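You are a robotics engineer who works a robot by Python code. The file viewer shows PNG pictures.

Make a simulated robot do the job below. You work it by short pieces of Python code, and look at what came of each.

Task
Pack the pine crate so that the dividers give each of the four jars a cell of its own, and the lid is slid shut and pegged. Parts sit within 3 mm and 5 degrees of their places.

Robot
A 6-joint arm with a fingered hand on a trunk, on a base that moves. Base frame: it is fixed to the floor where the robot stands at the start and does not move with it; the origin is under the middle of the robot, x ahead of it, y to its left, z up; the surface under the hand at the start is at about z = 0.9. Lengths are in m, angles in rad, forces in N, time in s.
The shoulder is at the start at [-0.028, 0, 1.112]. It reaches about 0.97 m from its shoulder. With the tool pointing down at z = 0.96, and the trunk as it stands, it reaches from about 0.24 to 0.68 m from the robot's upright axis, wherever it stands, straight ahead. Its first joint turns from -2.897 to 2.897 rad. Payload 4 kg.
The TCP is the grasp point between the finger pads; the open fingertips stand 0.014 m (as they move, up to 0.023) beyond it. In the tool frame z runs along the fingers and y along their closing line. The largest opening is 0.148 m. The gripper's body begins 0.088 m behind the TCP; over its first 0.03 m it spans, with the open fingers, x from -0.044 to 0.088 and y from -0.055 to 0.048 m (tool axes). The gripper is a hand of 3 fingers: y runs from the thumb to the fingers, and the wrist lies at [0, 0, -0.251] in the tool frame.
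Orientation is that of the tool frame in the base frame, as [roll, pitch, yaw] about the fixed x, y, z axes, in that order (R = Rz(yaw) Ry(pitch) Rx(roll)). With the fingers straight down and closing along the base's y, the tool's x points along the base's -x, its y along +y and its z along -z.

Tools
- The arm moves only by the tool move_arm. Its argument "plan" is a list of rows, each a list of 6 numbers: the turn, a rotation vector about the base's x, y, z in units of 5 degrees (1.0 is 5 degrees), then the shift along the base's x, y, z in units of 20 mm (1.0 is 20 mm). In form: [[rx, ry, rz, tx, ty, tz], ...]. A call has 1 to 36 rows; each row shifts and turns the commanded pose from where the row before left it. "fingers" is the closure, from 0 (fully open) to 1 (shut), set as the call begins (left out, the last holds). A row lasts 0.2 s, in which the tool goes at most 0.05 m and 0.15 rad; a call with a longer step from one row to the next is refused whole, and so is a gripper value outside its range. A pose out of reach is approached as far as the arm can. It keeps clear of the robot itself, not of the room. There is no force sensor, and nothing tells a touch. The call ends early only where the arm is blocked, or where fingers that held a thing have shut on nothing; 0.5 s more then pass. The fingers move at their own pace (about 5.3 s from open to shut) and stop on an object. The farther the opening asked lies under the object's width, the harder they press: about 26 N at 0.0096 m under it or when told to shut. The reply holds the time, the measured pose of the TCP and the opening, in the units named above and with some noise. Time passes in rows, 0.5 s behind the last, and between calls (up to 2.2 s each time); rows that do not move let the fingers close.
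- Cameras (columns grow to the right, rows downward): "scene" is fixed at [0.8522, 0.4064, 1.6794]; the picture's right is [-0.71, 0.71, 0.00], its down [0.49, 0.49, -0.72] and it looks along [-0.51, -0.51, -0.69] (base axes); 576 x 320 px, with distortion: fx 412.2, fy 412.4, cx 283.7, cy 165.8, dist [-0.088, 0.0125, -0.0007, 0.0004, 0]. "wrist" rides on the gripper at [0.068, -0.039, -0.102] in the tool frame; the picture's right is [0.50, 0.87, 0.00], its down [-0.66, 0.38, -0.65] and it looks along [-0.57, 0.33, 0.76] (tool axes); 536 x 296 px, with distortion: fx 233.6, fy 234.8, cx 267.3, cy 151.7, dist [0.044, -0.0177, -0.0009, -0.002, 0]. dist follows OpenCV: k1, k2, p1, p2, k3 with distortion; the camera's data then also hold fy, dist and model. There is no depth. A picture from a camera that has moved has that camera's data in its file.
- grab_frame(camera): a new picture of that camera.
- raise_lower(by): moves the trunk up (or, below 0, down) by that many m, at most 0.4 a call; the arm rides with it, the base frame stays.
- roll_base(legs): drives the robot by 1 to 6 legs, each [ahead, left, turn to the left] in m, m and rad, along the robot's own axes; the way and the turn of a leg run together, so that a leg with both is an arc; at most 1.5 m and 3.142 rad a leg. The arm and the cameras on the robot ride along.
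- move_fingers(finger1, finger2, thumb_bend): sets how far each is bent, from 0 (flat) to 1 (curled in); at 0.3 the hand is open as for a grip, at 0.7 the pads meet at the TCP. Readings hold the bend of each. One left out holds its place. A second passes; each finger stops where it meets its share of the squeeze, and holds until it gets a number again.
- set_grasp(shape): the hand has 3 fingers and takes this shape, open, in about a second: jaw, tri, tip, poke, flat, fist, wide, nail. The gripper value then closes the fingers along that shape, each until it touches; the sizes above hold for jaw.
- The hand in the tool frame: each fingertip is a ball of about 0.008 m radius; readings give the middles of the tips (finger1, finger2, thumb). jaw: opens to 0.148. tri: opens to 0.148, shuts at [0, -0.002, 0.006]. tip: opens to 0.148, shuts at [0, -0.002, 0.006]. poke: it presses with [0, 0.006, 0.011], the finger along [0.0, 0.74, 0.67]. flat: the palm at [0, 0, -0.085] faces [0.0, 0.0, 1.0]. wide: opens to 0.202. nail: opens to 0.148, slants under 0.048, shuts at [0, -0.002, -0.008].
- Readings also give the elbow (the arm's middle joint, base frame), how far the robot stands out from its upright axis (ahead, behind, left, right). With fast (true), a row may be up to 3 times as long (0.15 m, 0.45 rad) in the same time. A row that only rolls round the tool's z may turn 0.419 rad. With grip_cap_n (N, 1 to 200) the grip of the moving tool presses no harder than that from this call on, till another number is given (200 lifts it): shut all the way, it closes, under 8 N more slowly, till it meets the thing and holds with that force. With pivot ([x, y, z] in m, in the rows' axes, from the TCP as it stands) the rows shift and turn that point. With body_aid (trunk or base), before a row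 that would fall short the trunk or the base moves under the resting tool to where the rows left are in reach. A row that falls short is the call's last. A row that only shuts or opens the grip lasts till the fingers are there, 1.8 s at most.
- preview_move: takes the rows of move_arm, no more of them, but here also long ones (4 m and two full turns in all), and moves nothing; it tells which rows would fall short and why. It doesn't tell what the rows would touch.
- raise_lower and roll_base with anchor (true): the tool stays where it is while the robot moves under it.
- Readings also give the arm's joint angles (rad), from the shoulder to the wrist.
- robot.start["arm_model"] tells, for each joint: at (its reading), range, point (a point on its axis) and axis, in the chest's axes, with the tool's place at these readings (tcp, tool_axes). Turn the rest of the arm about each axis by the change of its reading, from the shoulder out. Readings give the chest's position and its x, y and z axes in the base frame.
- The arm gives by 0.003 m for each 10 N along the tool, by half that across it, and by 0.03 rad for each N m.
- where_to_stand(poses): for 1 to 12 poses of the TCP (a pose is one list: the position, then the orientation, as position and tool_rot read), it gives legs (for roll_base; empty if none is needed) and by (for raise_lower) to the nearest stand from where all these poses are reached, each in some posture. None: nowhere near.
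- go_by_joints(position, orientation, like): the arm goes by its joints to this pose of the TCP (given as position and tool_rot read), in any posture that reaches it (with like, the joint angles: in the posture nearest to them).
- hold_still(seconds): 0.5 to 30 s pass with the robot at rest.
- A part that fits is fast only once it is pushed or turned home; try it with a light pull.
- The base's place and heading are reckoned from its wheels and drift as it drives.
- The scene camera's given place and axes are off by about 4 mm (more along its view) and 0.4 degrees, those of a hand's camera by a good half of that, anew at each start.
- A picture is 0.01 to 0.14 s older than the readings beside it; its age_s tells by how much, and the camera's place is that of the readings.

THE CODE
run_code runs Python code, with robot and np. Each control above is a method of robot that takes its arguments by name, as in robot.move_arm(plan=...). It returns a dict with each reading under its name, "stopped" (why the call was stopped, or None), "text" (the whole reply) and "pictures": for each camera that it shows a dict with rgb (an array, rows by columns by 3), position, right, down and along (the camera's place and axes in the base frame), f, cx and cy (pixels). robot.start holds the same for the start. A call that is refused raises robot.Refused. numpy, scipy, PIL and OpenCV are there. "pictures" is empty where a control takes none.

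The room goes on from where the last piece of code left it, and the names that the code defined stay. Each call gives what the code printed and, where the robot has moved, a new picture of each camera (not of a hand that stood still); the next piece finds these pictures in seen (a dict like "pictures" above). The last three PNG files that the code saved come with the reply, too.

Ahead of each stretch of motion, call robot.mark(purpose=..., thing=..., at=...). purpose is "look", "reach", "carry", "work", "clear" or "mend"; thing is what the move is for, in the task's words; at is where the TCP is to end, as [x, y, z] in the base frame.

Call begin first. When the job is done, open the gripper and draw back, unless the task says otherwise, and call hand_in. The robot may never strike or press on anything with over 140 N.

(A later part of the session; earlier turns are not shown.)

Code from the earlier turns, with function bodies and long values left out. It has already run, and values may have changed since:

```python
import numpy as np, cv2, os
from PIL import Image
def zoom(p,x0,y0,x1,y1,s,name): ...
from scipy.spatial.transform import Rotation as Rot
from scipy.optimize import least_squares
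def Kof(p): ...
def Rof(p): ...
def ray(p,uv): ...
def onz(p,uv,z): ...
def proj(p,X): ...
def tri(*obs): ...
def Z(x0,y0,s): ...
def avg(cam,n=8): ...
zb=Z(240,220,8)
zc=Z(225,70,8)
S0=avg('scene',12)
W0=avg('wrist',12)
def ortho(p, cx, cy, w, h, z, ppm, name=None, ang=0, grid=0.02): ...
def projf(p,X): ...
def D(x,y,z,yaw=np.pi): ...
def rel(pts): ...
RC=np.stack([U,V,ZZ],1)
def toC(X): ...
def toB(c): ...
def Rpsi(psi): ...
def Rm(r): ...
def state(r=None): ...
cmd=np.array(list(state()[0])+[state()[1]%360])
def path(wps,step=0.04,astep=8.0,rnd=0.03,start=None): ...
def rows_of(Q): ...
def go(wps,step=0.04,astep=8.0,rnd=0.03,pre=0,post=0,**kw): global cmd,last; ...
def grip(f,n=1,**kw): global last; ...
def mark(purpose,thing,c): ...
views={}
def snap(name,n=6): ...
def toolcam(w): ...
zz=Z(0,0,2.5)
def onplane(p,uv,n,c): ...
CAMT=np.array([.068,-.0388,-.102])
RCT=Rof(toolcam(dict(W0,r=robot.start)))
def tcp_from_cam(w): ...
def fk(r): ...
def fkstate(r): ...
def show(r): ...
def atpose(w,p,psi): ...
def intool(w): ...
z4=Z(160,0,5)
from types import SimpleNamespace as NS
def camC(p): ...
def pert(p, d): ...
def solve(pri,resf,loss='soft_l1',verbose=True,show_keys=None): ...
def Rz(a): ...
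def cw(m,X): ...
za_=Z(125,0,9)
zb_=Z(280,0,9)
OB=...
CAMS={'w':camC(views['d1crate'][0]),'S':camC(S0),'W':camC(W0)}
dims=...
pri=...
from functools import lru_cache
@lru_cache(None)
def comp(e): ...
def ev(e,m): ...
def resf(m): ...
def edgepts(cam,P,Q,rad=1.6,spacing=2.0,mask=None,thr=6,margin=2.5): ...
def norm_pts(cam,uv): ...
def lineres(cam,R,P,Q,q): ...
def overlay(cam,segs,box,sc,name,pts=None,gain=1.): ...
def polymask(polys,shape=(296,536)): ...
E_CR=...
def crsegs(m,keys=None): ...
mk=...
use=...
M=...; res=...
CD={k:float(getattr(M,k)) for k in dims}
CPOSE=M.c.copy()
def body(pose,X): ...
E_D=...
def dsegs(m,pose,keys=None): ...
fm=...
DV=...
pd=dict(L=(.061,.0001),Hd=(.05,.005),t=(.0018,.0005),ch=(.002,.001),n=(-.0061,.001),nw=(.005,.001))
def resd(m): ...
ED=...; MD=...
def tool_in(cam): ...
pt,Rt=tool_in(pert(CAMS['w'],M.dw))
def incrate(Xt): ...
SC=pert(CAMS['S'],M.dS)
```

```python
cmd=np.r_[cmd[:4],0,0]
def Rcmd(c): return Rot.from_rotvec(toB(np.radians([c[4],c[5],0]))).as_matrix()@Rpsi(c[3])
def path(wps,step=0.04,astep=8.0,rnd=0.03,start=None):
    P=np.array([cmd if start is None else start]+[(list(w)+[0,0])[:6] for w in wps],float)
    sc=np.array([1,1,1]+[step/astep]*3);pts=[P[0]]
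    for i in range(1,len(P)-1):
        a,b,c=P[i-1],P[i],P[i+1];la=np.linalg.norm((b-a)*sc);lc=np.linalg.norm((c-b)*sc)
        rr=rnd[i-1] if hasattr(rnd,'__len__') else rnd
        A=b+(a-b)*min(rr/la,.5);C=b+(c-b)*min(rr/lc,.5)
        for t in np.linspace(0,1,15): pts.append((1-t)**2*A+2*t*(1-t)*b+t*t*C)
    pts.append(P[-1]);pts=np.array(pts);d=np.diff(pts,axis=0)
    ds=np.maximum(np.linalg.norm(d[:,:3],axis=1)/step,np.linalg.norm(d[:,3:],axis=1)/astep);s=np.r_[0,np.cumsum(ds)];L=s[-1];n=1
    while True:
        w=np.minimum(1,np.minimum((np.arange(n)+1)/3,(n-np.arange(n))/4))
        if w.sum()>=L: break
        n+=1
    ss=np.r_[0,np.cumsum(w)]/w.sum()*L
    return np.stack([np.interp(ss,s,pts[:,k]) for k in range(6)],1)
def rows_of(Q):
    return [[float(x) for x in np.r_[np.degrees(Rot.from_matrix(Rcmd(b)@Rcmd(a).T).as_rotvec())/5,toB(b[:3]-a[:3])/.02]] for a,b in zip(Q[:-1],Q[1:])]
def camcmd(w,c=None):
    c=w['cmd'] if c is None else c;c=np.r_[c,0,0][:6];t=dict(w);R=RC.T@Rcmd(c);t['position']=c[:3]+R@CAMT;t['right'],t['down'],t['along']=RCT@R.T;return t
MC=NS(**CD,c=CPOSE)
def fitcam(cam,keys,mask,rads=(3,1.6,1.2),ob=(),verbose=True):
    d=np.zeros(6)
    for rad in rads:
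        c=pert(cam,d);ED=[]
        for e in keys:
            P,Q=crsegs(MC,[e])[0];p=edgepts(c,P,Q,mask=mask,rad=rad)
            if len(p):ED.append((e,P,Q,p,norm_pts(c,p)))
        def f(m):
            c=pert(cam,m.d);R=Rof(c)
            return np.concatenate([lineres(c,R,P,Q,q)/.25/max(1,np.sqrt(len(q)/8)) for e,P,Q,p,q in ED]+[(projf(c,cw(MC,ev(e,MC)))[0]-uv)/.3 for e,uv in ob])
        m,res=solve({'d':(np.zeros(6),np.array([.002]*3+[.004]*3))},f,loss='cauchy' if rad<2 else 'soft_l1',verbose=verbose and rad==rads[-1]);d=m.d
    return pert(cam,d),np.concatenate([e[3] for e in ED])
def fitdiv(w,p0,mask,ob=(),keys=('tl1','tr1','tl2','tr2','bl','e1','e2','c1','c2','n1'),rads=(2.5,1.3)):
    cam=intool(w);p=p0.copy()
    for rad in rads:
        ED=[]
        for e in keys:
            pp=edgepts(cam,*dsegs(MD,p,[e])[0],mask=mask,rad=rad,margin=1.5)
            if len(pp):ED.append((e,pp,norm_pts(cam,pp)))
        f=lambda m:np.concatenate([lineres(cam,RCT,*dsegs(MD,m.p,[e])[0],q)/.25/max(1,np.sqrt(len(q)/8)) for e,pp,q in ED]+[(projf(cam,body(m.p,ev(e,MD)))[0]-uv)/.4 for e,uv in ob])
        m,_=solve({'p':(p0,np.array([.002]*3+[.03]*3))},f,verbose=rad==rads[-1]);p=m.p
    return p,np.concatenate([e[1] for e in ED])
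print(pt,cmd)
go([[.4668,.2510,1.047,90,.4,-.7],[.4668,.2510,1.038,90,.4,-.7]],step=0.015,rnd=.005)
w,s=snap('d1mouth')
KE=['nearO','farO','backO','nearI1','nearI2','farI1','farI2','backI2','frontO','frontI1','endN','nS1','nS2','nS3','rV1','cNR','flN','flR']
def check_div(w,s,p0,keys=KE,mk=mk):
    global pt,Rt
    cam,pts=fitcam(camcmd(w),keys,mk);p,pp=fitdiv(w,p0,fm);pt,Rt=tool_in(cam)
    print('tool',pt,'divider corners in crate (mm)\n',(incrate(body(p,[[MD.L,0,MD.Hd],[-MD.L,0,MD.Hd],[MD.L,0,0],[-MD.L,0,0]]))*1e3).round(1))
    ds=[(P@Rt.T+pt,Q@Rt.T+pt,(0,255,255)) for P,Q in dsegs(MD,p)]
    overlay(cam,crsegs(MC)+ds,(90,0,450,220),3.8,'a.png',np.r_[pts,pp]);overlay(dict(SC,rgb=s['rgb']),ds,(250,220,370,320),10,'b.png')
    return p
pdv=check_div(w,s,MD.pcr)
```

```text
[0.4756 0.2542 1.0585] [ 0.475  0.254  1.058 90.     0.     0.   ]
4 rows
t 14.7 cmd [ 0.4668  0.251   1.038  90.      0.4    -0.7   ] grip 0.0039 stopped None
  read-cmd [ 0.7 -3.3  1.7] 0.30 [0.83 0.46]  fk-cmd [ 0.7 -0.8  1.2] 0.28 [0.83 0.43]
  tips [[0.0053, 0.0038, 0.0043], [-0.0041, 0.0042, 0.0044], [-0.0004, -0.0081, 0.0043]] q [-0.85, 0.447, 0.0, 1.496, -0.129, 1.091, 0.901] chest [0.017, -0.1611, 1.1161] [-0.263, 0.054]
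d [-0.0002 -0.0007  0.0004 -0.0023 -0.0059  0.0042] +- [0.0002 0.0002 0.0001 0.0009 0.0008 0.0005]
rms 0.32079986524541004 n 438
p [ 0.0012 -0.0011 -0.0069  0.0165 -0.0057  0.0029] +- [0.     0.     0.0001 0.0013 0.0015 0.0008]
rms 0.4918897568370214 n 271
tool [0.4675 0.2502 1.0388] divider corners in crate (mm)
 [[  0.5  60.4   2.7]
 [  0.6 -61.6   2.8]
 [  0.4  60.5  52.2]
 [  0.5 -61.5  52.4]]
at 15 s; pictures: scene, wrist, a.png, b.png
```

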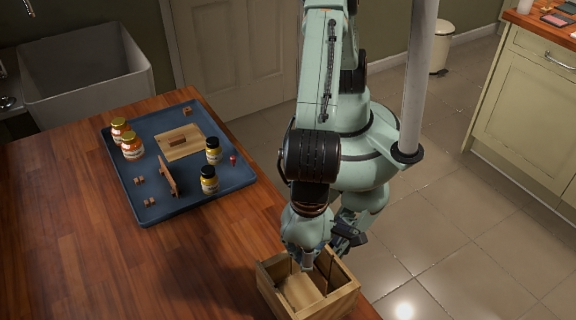

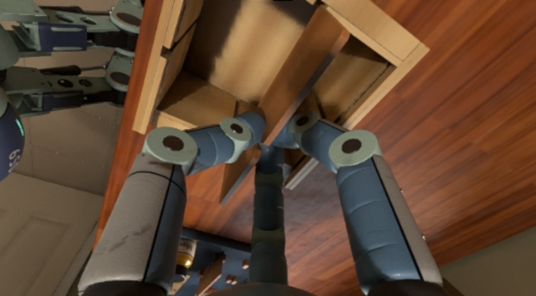

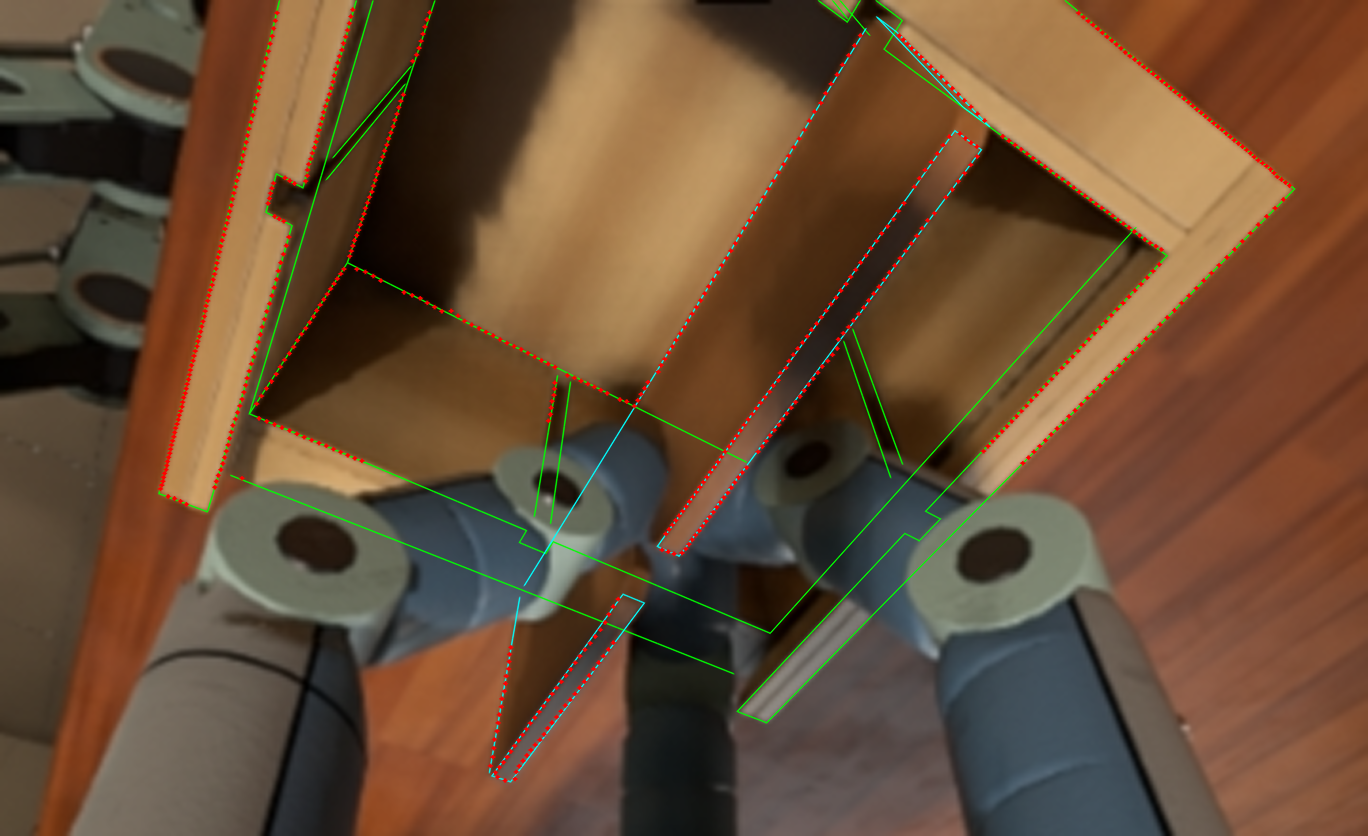

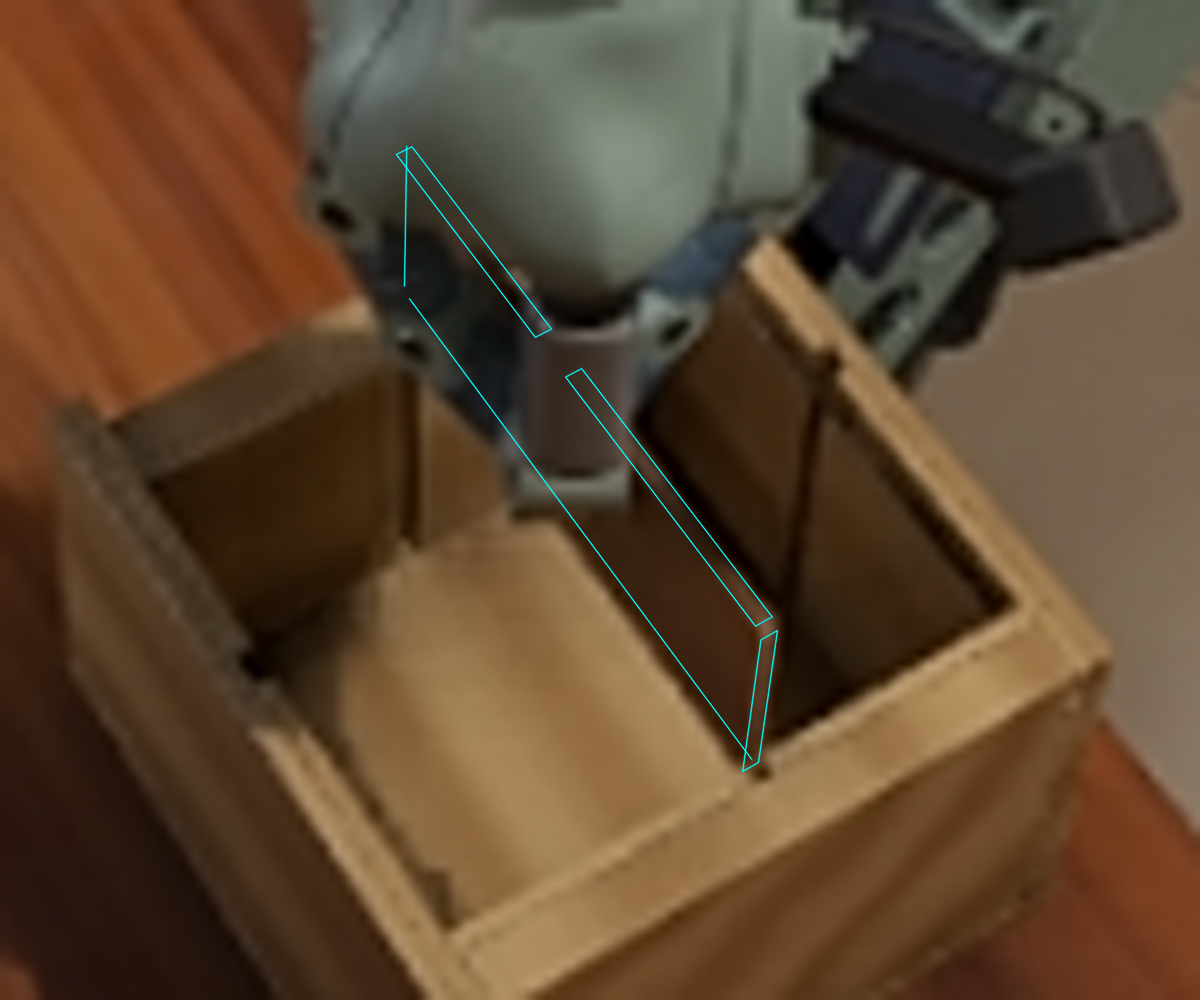

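```python
go([[.4663,.2514,1.034,90,.4,-.7],[.4663,.2514,1.006,90,.4,-.7]],step=0.007,rnd=.002)
w,s=snap('d1in');pdv=check_div(w,s,pdv)
```

```text
8 rows
t 16.5 cmd [ 0.4663  0.2514  1.006  90.      0.4    -0.7   ] grip 0.0039 stopped None
  read-cmd [-0.5  0.5  1. ] 0.30 [0.83 0.46]  fk-cmd [-0.2 -0.5  0. ] 0.25 [0.78 0.4 ]
  tips [[0.0053, 0.0038, 0.0043], [-0.0041, 0.0042, 0.0044], [-0.0004, -0.0081, 0.0043]] q [-0.846, 0.482, 0.0, 1.539, -0.134, 1.014, 0.909] chest [0.0171, -0.161, 1.1161] [-0.263, 0.054]
d [-0.0007  0.     -0.0003 -0.0023 -0.0052  0.0035] +- [0.0001 0.0001 0.0001 0.0007 0.0007 0.0004]
rms 0.3157450512846318 n 504
p [ 0.0012 -0.0012 -0.0071  0.0095 -0.008   0.0014] +- [0.     0.     0.0001 0.0013 0.0015 0.0008]
rms 0.6013057801706353 n 265
tool [0.4664 0.2513 1.0061] divider corners in crate (mm)
 [[ -0.5  61.5 -30. ]
 [ -0.3 -60.6 -29.6]
 [ -0.9  61.6  19.6]
 [ -0.7 -60.4  20. ]]
at 17 s; pictures: scene, wrist, a.png, b.png
```

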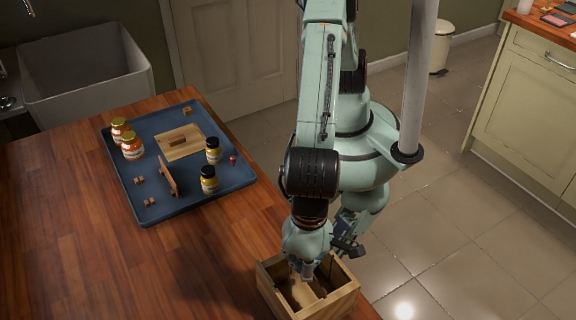

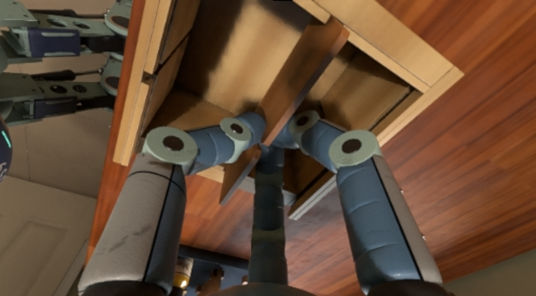

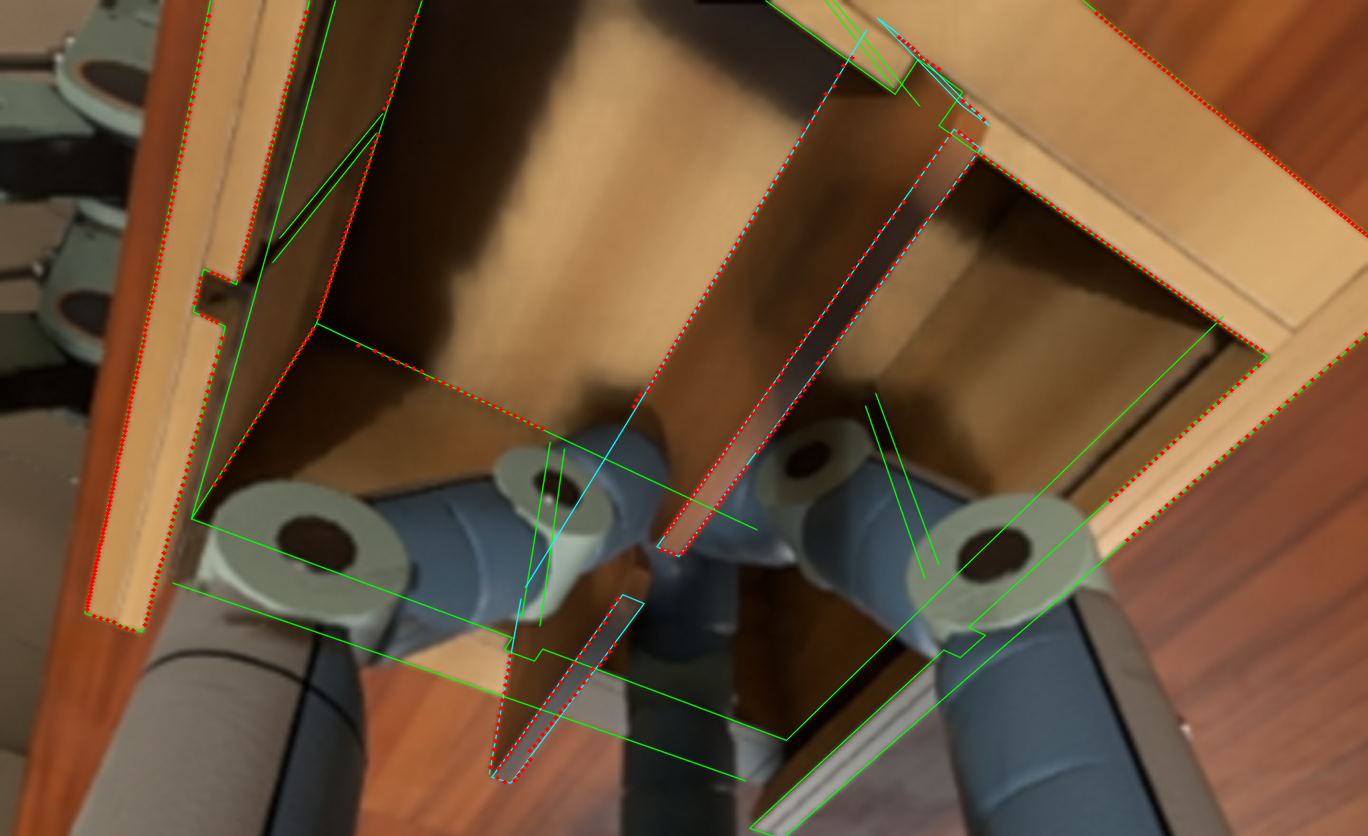

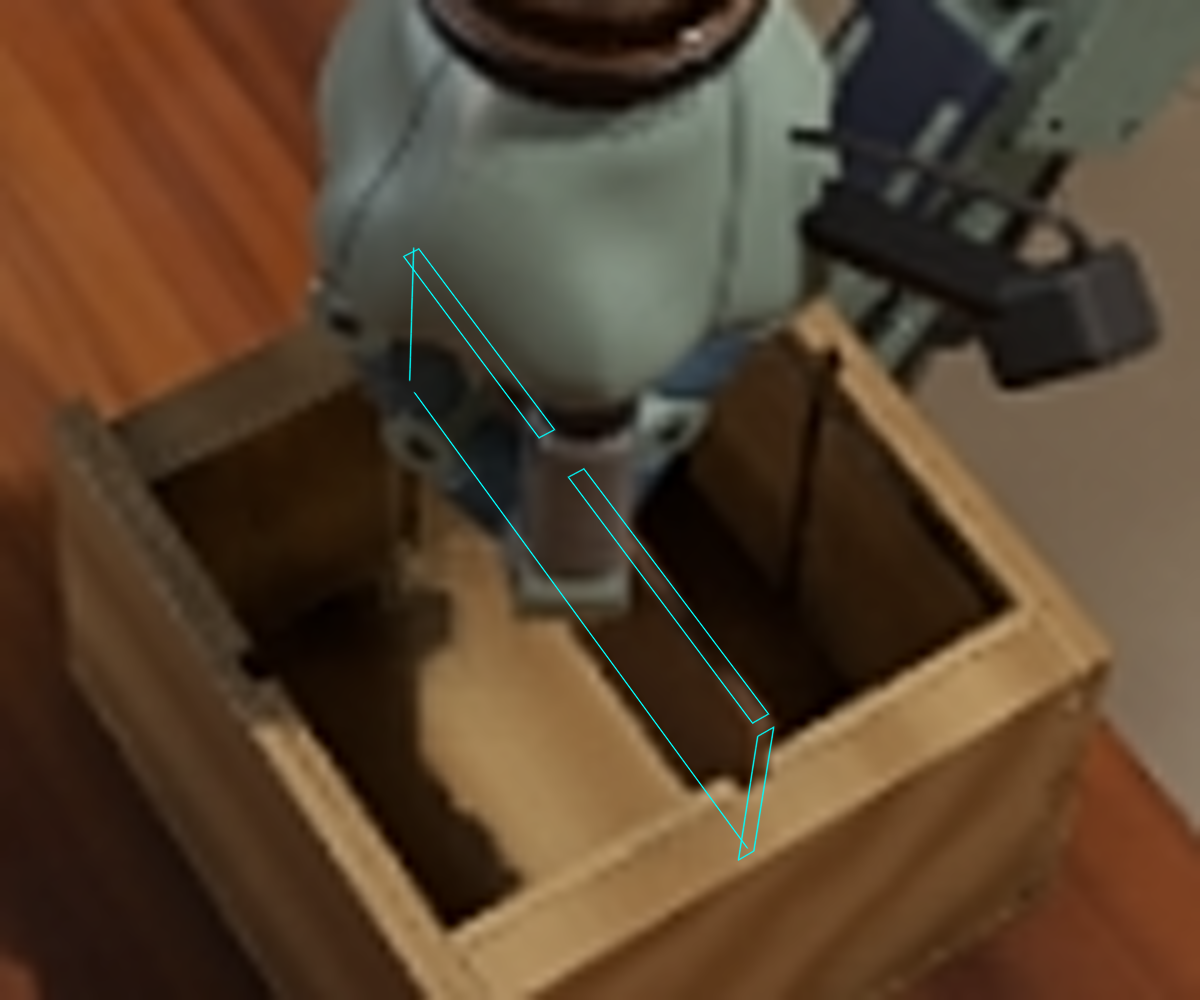

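```python
t=intool(w)
e1=np.array([np.cos(np.pi/6),np.sin(np.pi/6),0]);n1=np.array([.5,-.866,0])
def f1(uv,h=.0085):
    X=onplane(t,uv,n1,h);return np.array([X@e1,X[2]])
def th(uv,h=.009):
    X=onplane(t,uv,[1,0,0],h);return np.array([-X[1],X[2]])
z5=Z(100,0,4)
print('closed f1 PIP',f1(z5(1006,585)),'outer',f1(z5(1103,575)),'inner',f1(z5(917,610)),'DIP',f1(z5(811,483)),'outer',f1(z5(872,462)))
print('closed th PIP',th(z5(293,571)),'outer',th(z5(186,560)),'DIP',th(z5(546,512)),th(z5(480,490)))
print('r=.029 f1 PIP',f1(zz(996,333)),'outer',f1(zz(1075,325)),'DIP',f1(zz(856,253)),'outer',f1(zz(903,240)))
print('r=.029 th PIP',th(zz(316,332)),'outer',th(zz(233,325)),'DIP',th(zz(501,283)),th(zz(454,268)))
print('open f1',f1(zz(1115,325)),f1(zz(1080,173)))
```

```text
closed f1 PIP [ 0.0388 -0.0394] outer [ 0.0459 -0.0424] inner [ 0.031  -0.0381] DIP [ 0.0238 -0.012 ] outer [ 0.0309 -0.0133]
closed th PIP [ 0.0416 -0.0397] outer [ 0.049 -0.043] DIP [ 0.0208 -0.0162] [ 0.0285 -0.0176]
r=.029 f1 PIP [ 0.0531 -0.0417] outer [ 0.0604 -0.0452] DIP [ 0.0425 -0.0113] outer [ 0.0498 -0.0138]
r=.029 th PIP [ 0.0547 -0.0431] outer [ 0.0619 -0.0467] DIP [ 0.0372 -0.0173] [ 0.0446 -0.0189]
open f1 [ 0.0635 -0.0473] [ 0.0742 -0.0173]
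at 17 s; pictures: none, as the robot has not moved
```

```python
go([[.4667,.2511,.9455,90,.4,-.4]],step=0.012)
w,s=snap('d1down')
mk2=polymask([[(80,296),(140,130),(170,124),(215,120),(232,113),(254,106),(320,2),(353,32),(305,108),(320,112),(380,128),(450,296)]])
pdv=check_div(w,s,pdv,keys=['nearO','farO','backO','nearI1','nearI2','farI2','backI1','backI2','endN','nS1','nS2','nS3','bS1','bS2','cNR'],mk=mk2)
```

```text
8 rows
t 18.4 cmd [ 0.4667  0.2511  0.9455 90.      0.4    -0.4   ] grip 0.0039 stopped None
  read-cmd [-0.3 -1.8  0.9] 0.13 [0.26 0.52]  fk-cmd [-0.1 -2.3  0.3] 0.28 [0.27 0.51]
  tips [[0.0051, 0.0048, 0.004], [-0.0041, 0.0042, 0.0044], [-0.0004, -0.0081, 0.0043]] q [-0.827, 0.56, 0.0, 1.593, -0.134, 0.885, 0.904] chest [0.017, -0.161, 1.1161] [-0.263, 0.054]
d [-0.0002 -0.0014  0.0004  0.0038  0.0006  0.0025] +- [0.     0.     0.     0.0005 0.0004 0.0003]
rms 0.4414027401689721 n 451
p [ 0.0017 -0.0013 -0.0077  0.0059  0.006  -0.005 ] +- [0.0001 0.0001 0.0002 0.0014 0.0037 0.0014]
rms 0.6798712286831787 n 228
tool [0.4666 0.2502 0.9456] divider corners in crate (mm)
 [[ -1.   61.7 -88.6]
 [ -0.2 -60.3 -90.6]
 [ -1.1  60.9 -39. ]
 [ -0.2 -61.1 -41. ]]
at 18 s; pictures: scene, wrist, a.png, b.png
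```

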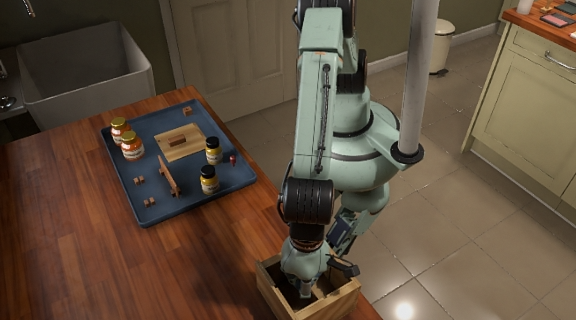

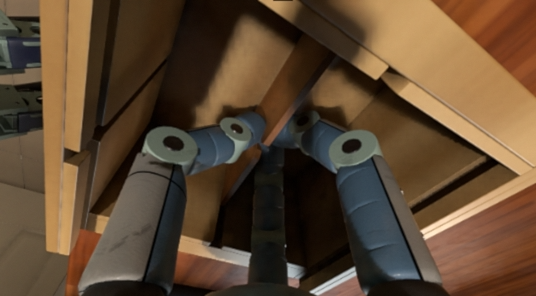

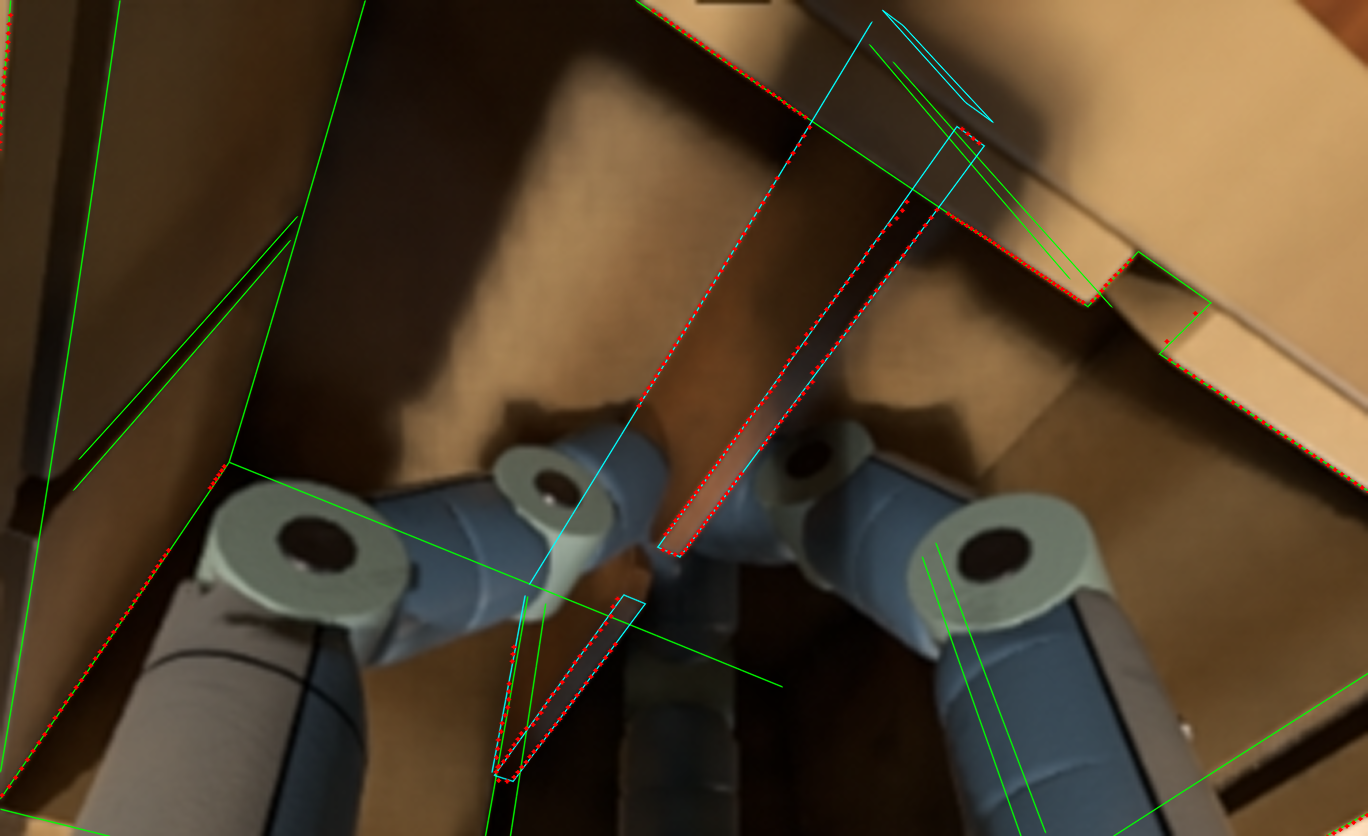

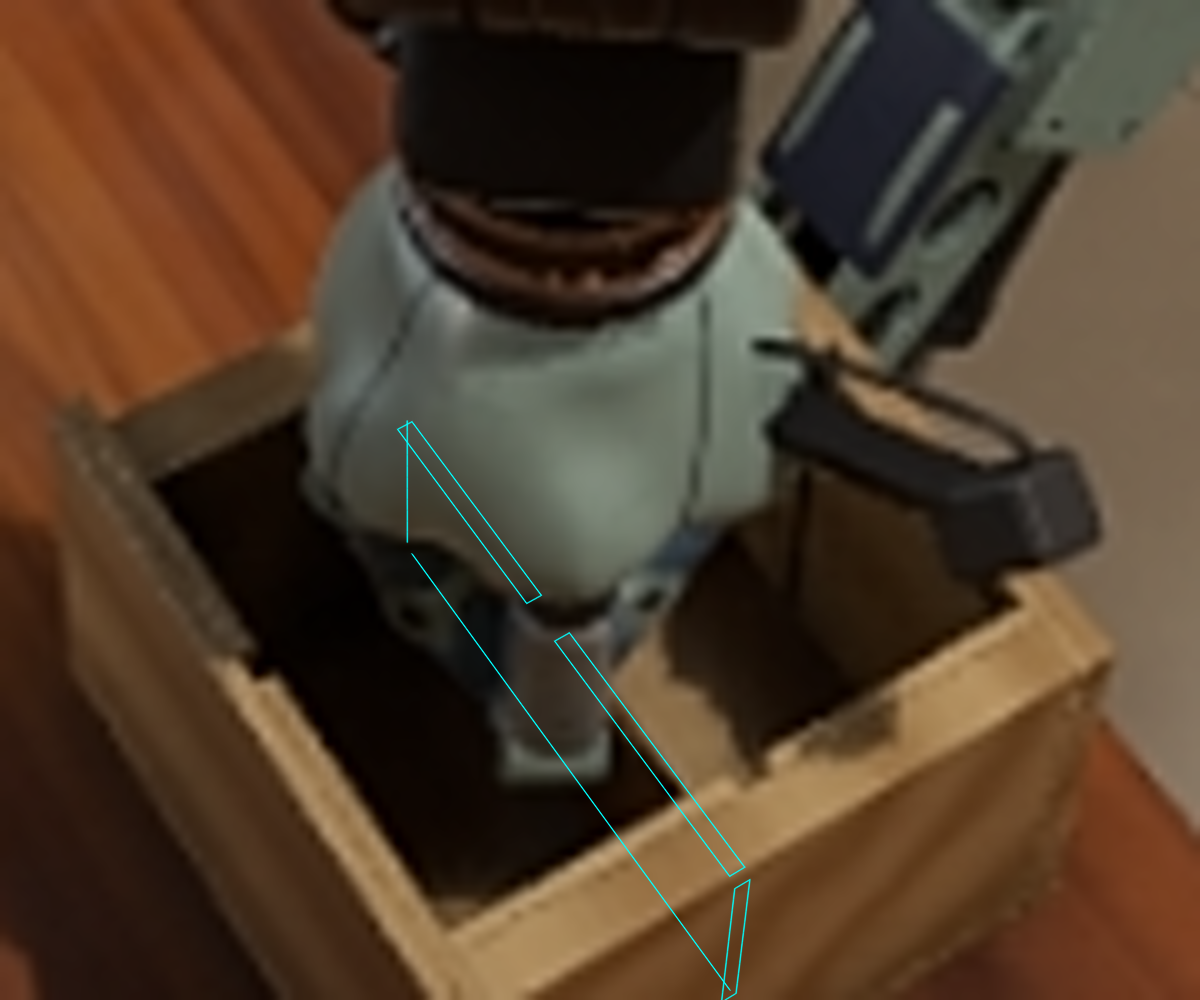

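```python
for nm,uvs in[('d1lift',[z4(3,255),z4(52,10),z4(22,10)]),('d1hover',[zz(389,5),zz(410,5),zz(329,285)]),]:
    c=camcmd(views[nm][0]);print([onz(c,uv,.951) for uv in uvs])
mark('clear','divider with the notch up',[.469,.251,1.03])
go([[.469,.2511,.9475,90,.4,-.4],[.469,.2511,1.03,90]],step=0.03,rnd=.002,pre=2,fingers=0.86)
mark('reach','divider with the notch down',[.596,-.209,.946])
go([[.598,-.209,1.03,89.8],[.598,-.209,.985,89.8]],step=0.045,rnd=.04,fingers=0.77)
w,s=snap('d2hover');zoom(w,160,0,400,230,5,'a.png');zoom(s,240,220,380,320,8,'b.png')
```

```text
[array([ 0.594 , -0.2159,  0.951 ]), array([ 0.5928, -0.1874,  0.951 ]), array([ 0.59 , -0.189,  0.951])]
[array([ 0.5904, -0.1787,  0.951 ]), array([ 0.5943, -0.1764,  0.951 ]), array([ 0.5909, -0.2593,  0.951 ])]
8 rows
t 21.0 cmd [ 0.469   0.2511  1.03   90.      0.      0.    ] grip 0.0202 stopped None
  read-cmd [ 1.2 -1.2  2.1] 0.18 [-0.03  0.06]  fk-cmd [-0.1 -0.1  1.3] 0.26 [ 0.   -0.05]
  tips [[0.0168, 0.0082, 0.0065], [-0.0152, 0.0091, 0.0059], [0.0005, -0.0175, 0.0054]] q [-0.845, 0.469, 0.0, 1.482, -0.122, 1.098, 0.894] chest [0.017, -0.161, 1.1161] [-0.263, 0.054]
14 rows
t 24.3 cmd [ 0.598 -0.209  0.985 89.8    0.     0.   ] grip 0.0333 stopped None
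  read-cmd [ 0.7 -2.6  1.8] 0.10 [-0.15 -0.06]  fk-cmd [-0.4 -1.7  1.2] -0.07 [-0.2   0.07]
  tips [[0.0229, 0.0123, 0.0058], [-0.0208, 0.0121, 0.0056], [0.0, -0.0253, 0.0058]] q [0.122, 0.38, 0.0, 1.702, 0.023, 0.92, -0.127] chest [0.017, -0.161, 1.1161] [-0.263, 0.054]
at 24 s; pictures: scene, wrist, a.png, b.png
```

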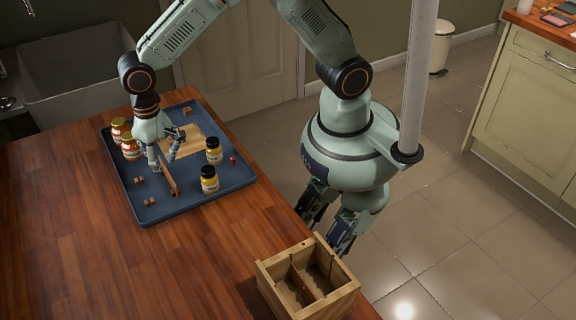

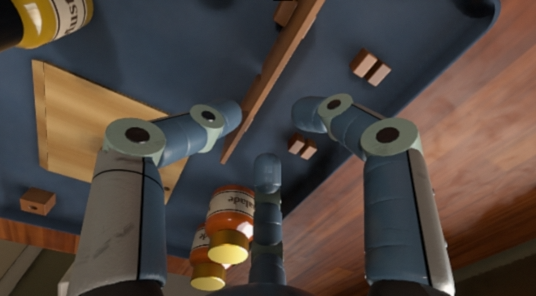

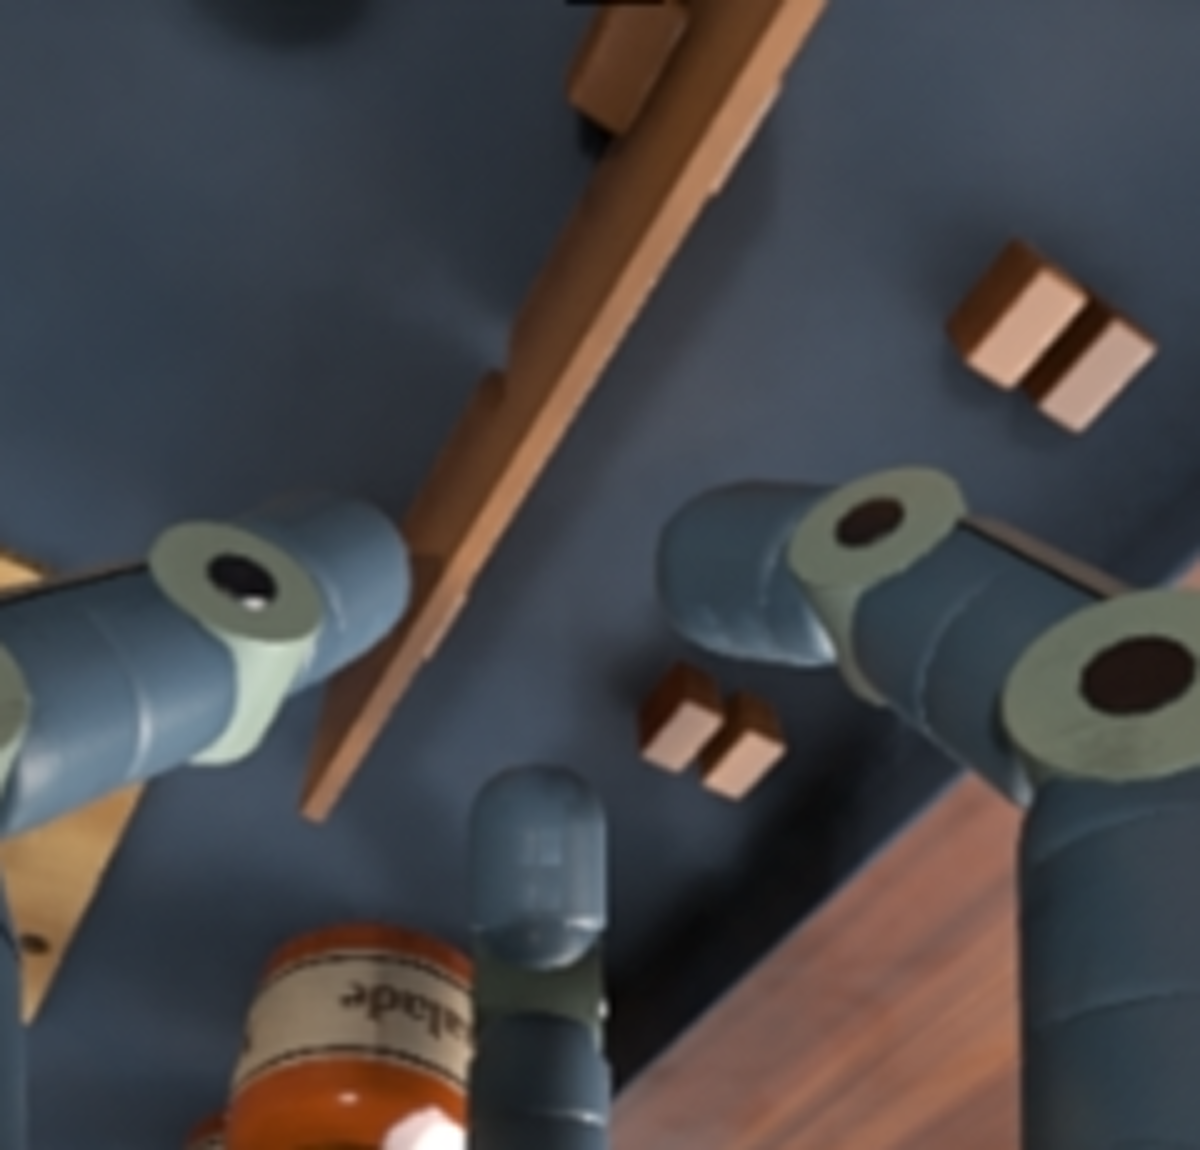

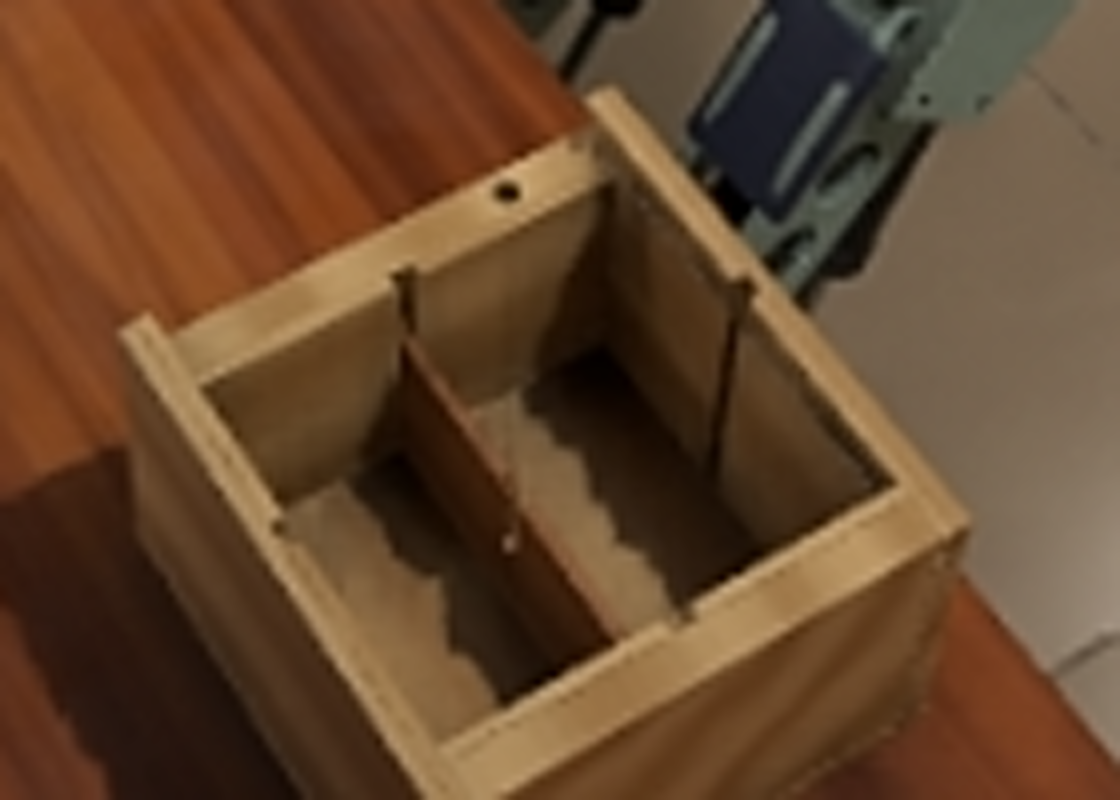

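```python
c=camcmd(w);P=[onz(c,z4(*uv),.951) for uv in[(312,820),(804,5),(600,380)]];print(P)
print('notch',onplane(c,z4(498,372),[1,0,0],P[0][0]-.002))
ud=(P[0][0]+P[1][0])/2;vd=P[0][1]+.065;print(ud,vd)
assert abs(ud-.593)<.003 and abs(vd+.209)<.004
go([[ud+.0035,vd,.965,89.8],[ud+.003,vd,.9485,89.8]],step=0.025,rnd=.005)
grip(1.0)
w,s=snap('d2grip');zoom(w,160,0,400,230,5,'a.png')
```

```text
[array([ 0.5924, -0.2719,  0.951 ]), array([ 0.5922, -0.1456,  0.951 ]), array([ 0.5944, -0.1873,  0.951 ])]
notch [ 0.5904 -0.2077  0.911 ]
0.5922907772106641 -0.20690815033674176
4 rows
t 25.6 cmd [ 0.5953 -0.2069  0.9485 89.8     0.      0.    ] grip 0.0333 stopped None
  read-cmd [ 0.3 -2.3  0.5] -0.07 [-0.15  0.  ]  fk-cmd [ 0.9 -1.9  1.3] -0.05 [-0.1   0.03]
  tips [[0.0229, 0.0123, 0.0058], [-0.0208, 0.0121, 0.0056], [0.0, -0.0253, 0.0058]] q [0.117, 0.429, 0.0, 1.74, 0.023, 0.831, -0.124] chest [0.017, -0.161, 1.1161] [-0.263, 0.054]
t 27.6 cmd [ 0.5953 -0.2069  0.9485 89.8     0.      0.    ] grip 0.0046 stopped None
  read-cmd [-0.2 -2.1  0.4] -0.07 [-0.15  0.  ]  fk-cmd [-0.  -1.9  0.8] -0.17 [-0.21  0.04]
  tips [[0.0046, 0.0033, 0.004], [-0.0046, 0.0044, 0.0054], [0.0001, -0.0086, 0.0052]] q [0.117, 0.429, 0.0, 1.742, 0.023, 0.831, -0.122] chest [0.0169, -0.161, 1.1161] [-0.263, 0.054]
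at 28 s; pictures: scene, wrist, a.png
```

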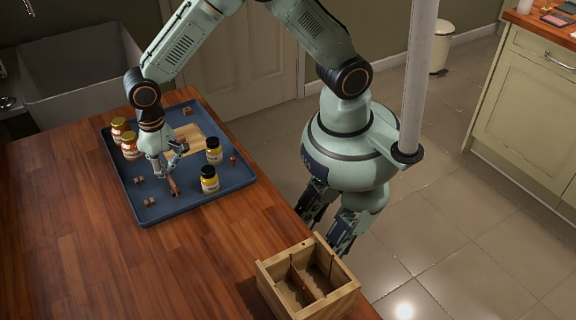

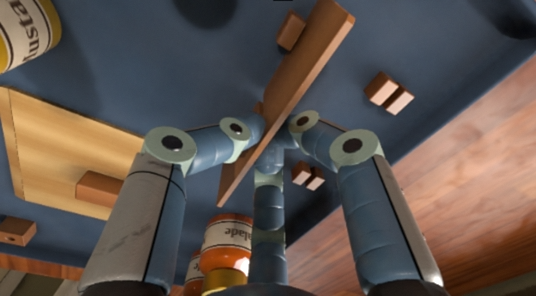

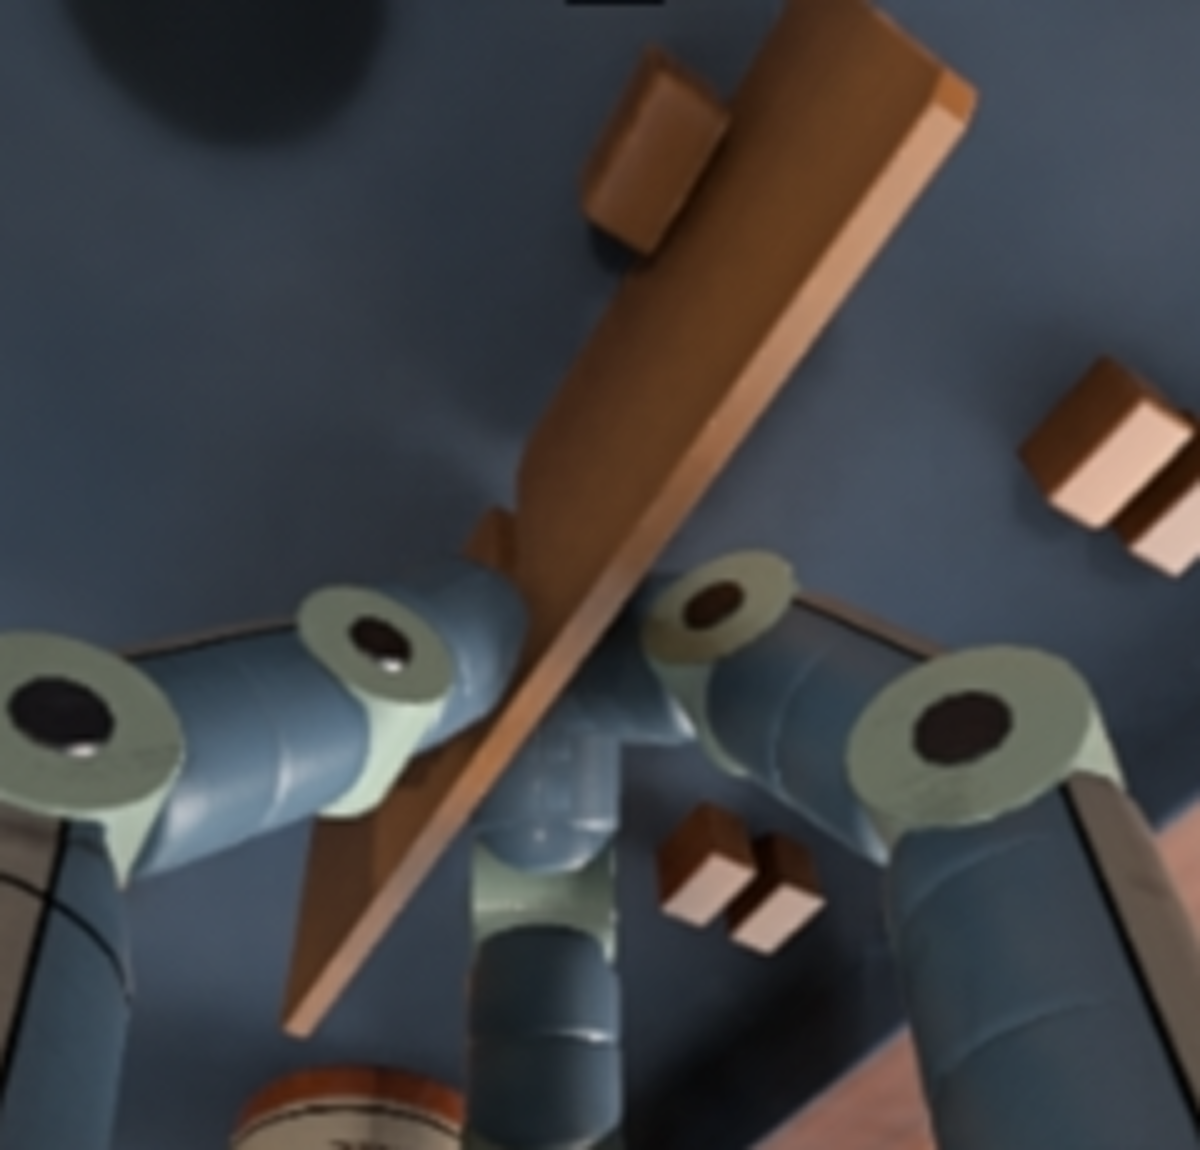

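```python
mark('carry','divider with the notch down',[.4658,.245,.967])
go([[cmd[0],cmd[1],.985,89.8],[.59,-.19,1.05,86],[.4658,.245,1.062,0],[.4658,.245,1.050,0]],step=0.04,rnd=[.012,.04,.012])
w,s=snap('d2crate');zoom(w,160,0,400,230,5,'c.png')
overlay(camcmd(w),crsegs(MC),(90,0,450,220),3.8,'a.png');zoom(s,240,200,390,320,8,'b.png')
```

```text
17 rows
t 31.5 cmd [0.4658 0.245  1.05   0.     0.     0.    ] grip 0.0046 stopped None
  read-cmd [-0.6 -0.9  0.1] 0.11 [-0.11  0.03]  fk-cmd [-1.1  0.1 -0.5] 0.24 [-0.22  0.11]
  tips [[0.0046, 0.0033, 0.004], [-0.0046, 0.0044, 0.0054], [0.0001, -0.0086, 0.0052]] q [-0.845, 0.433, 0.0, 1.487, -0.115, 1.129, 2.459] chest [0.017, -0.161, 1.1161] [-0.263, 0.054]
at 31 s; pictures: scene, wrist, c.png, a.png, b.png
```

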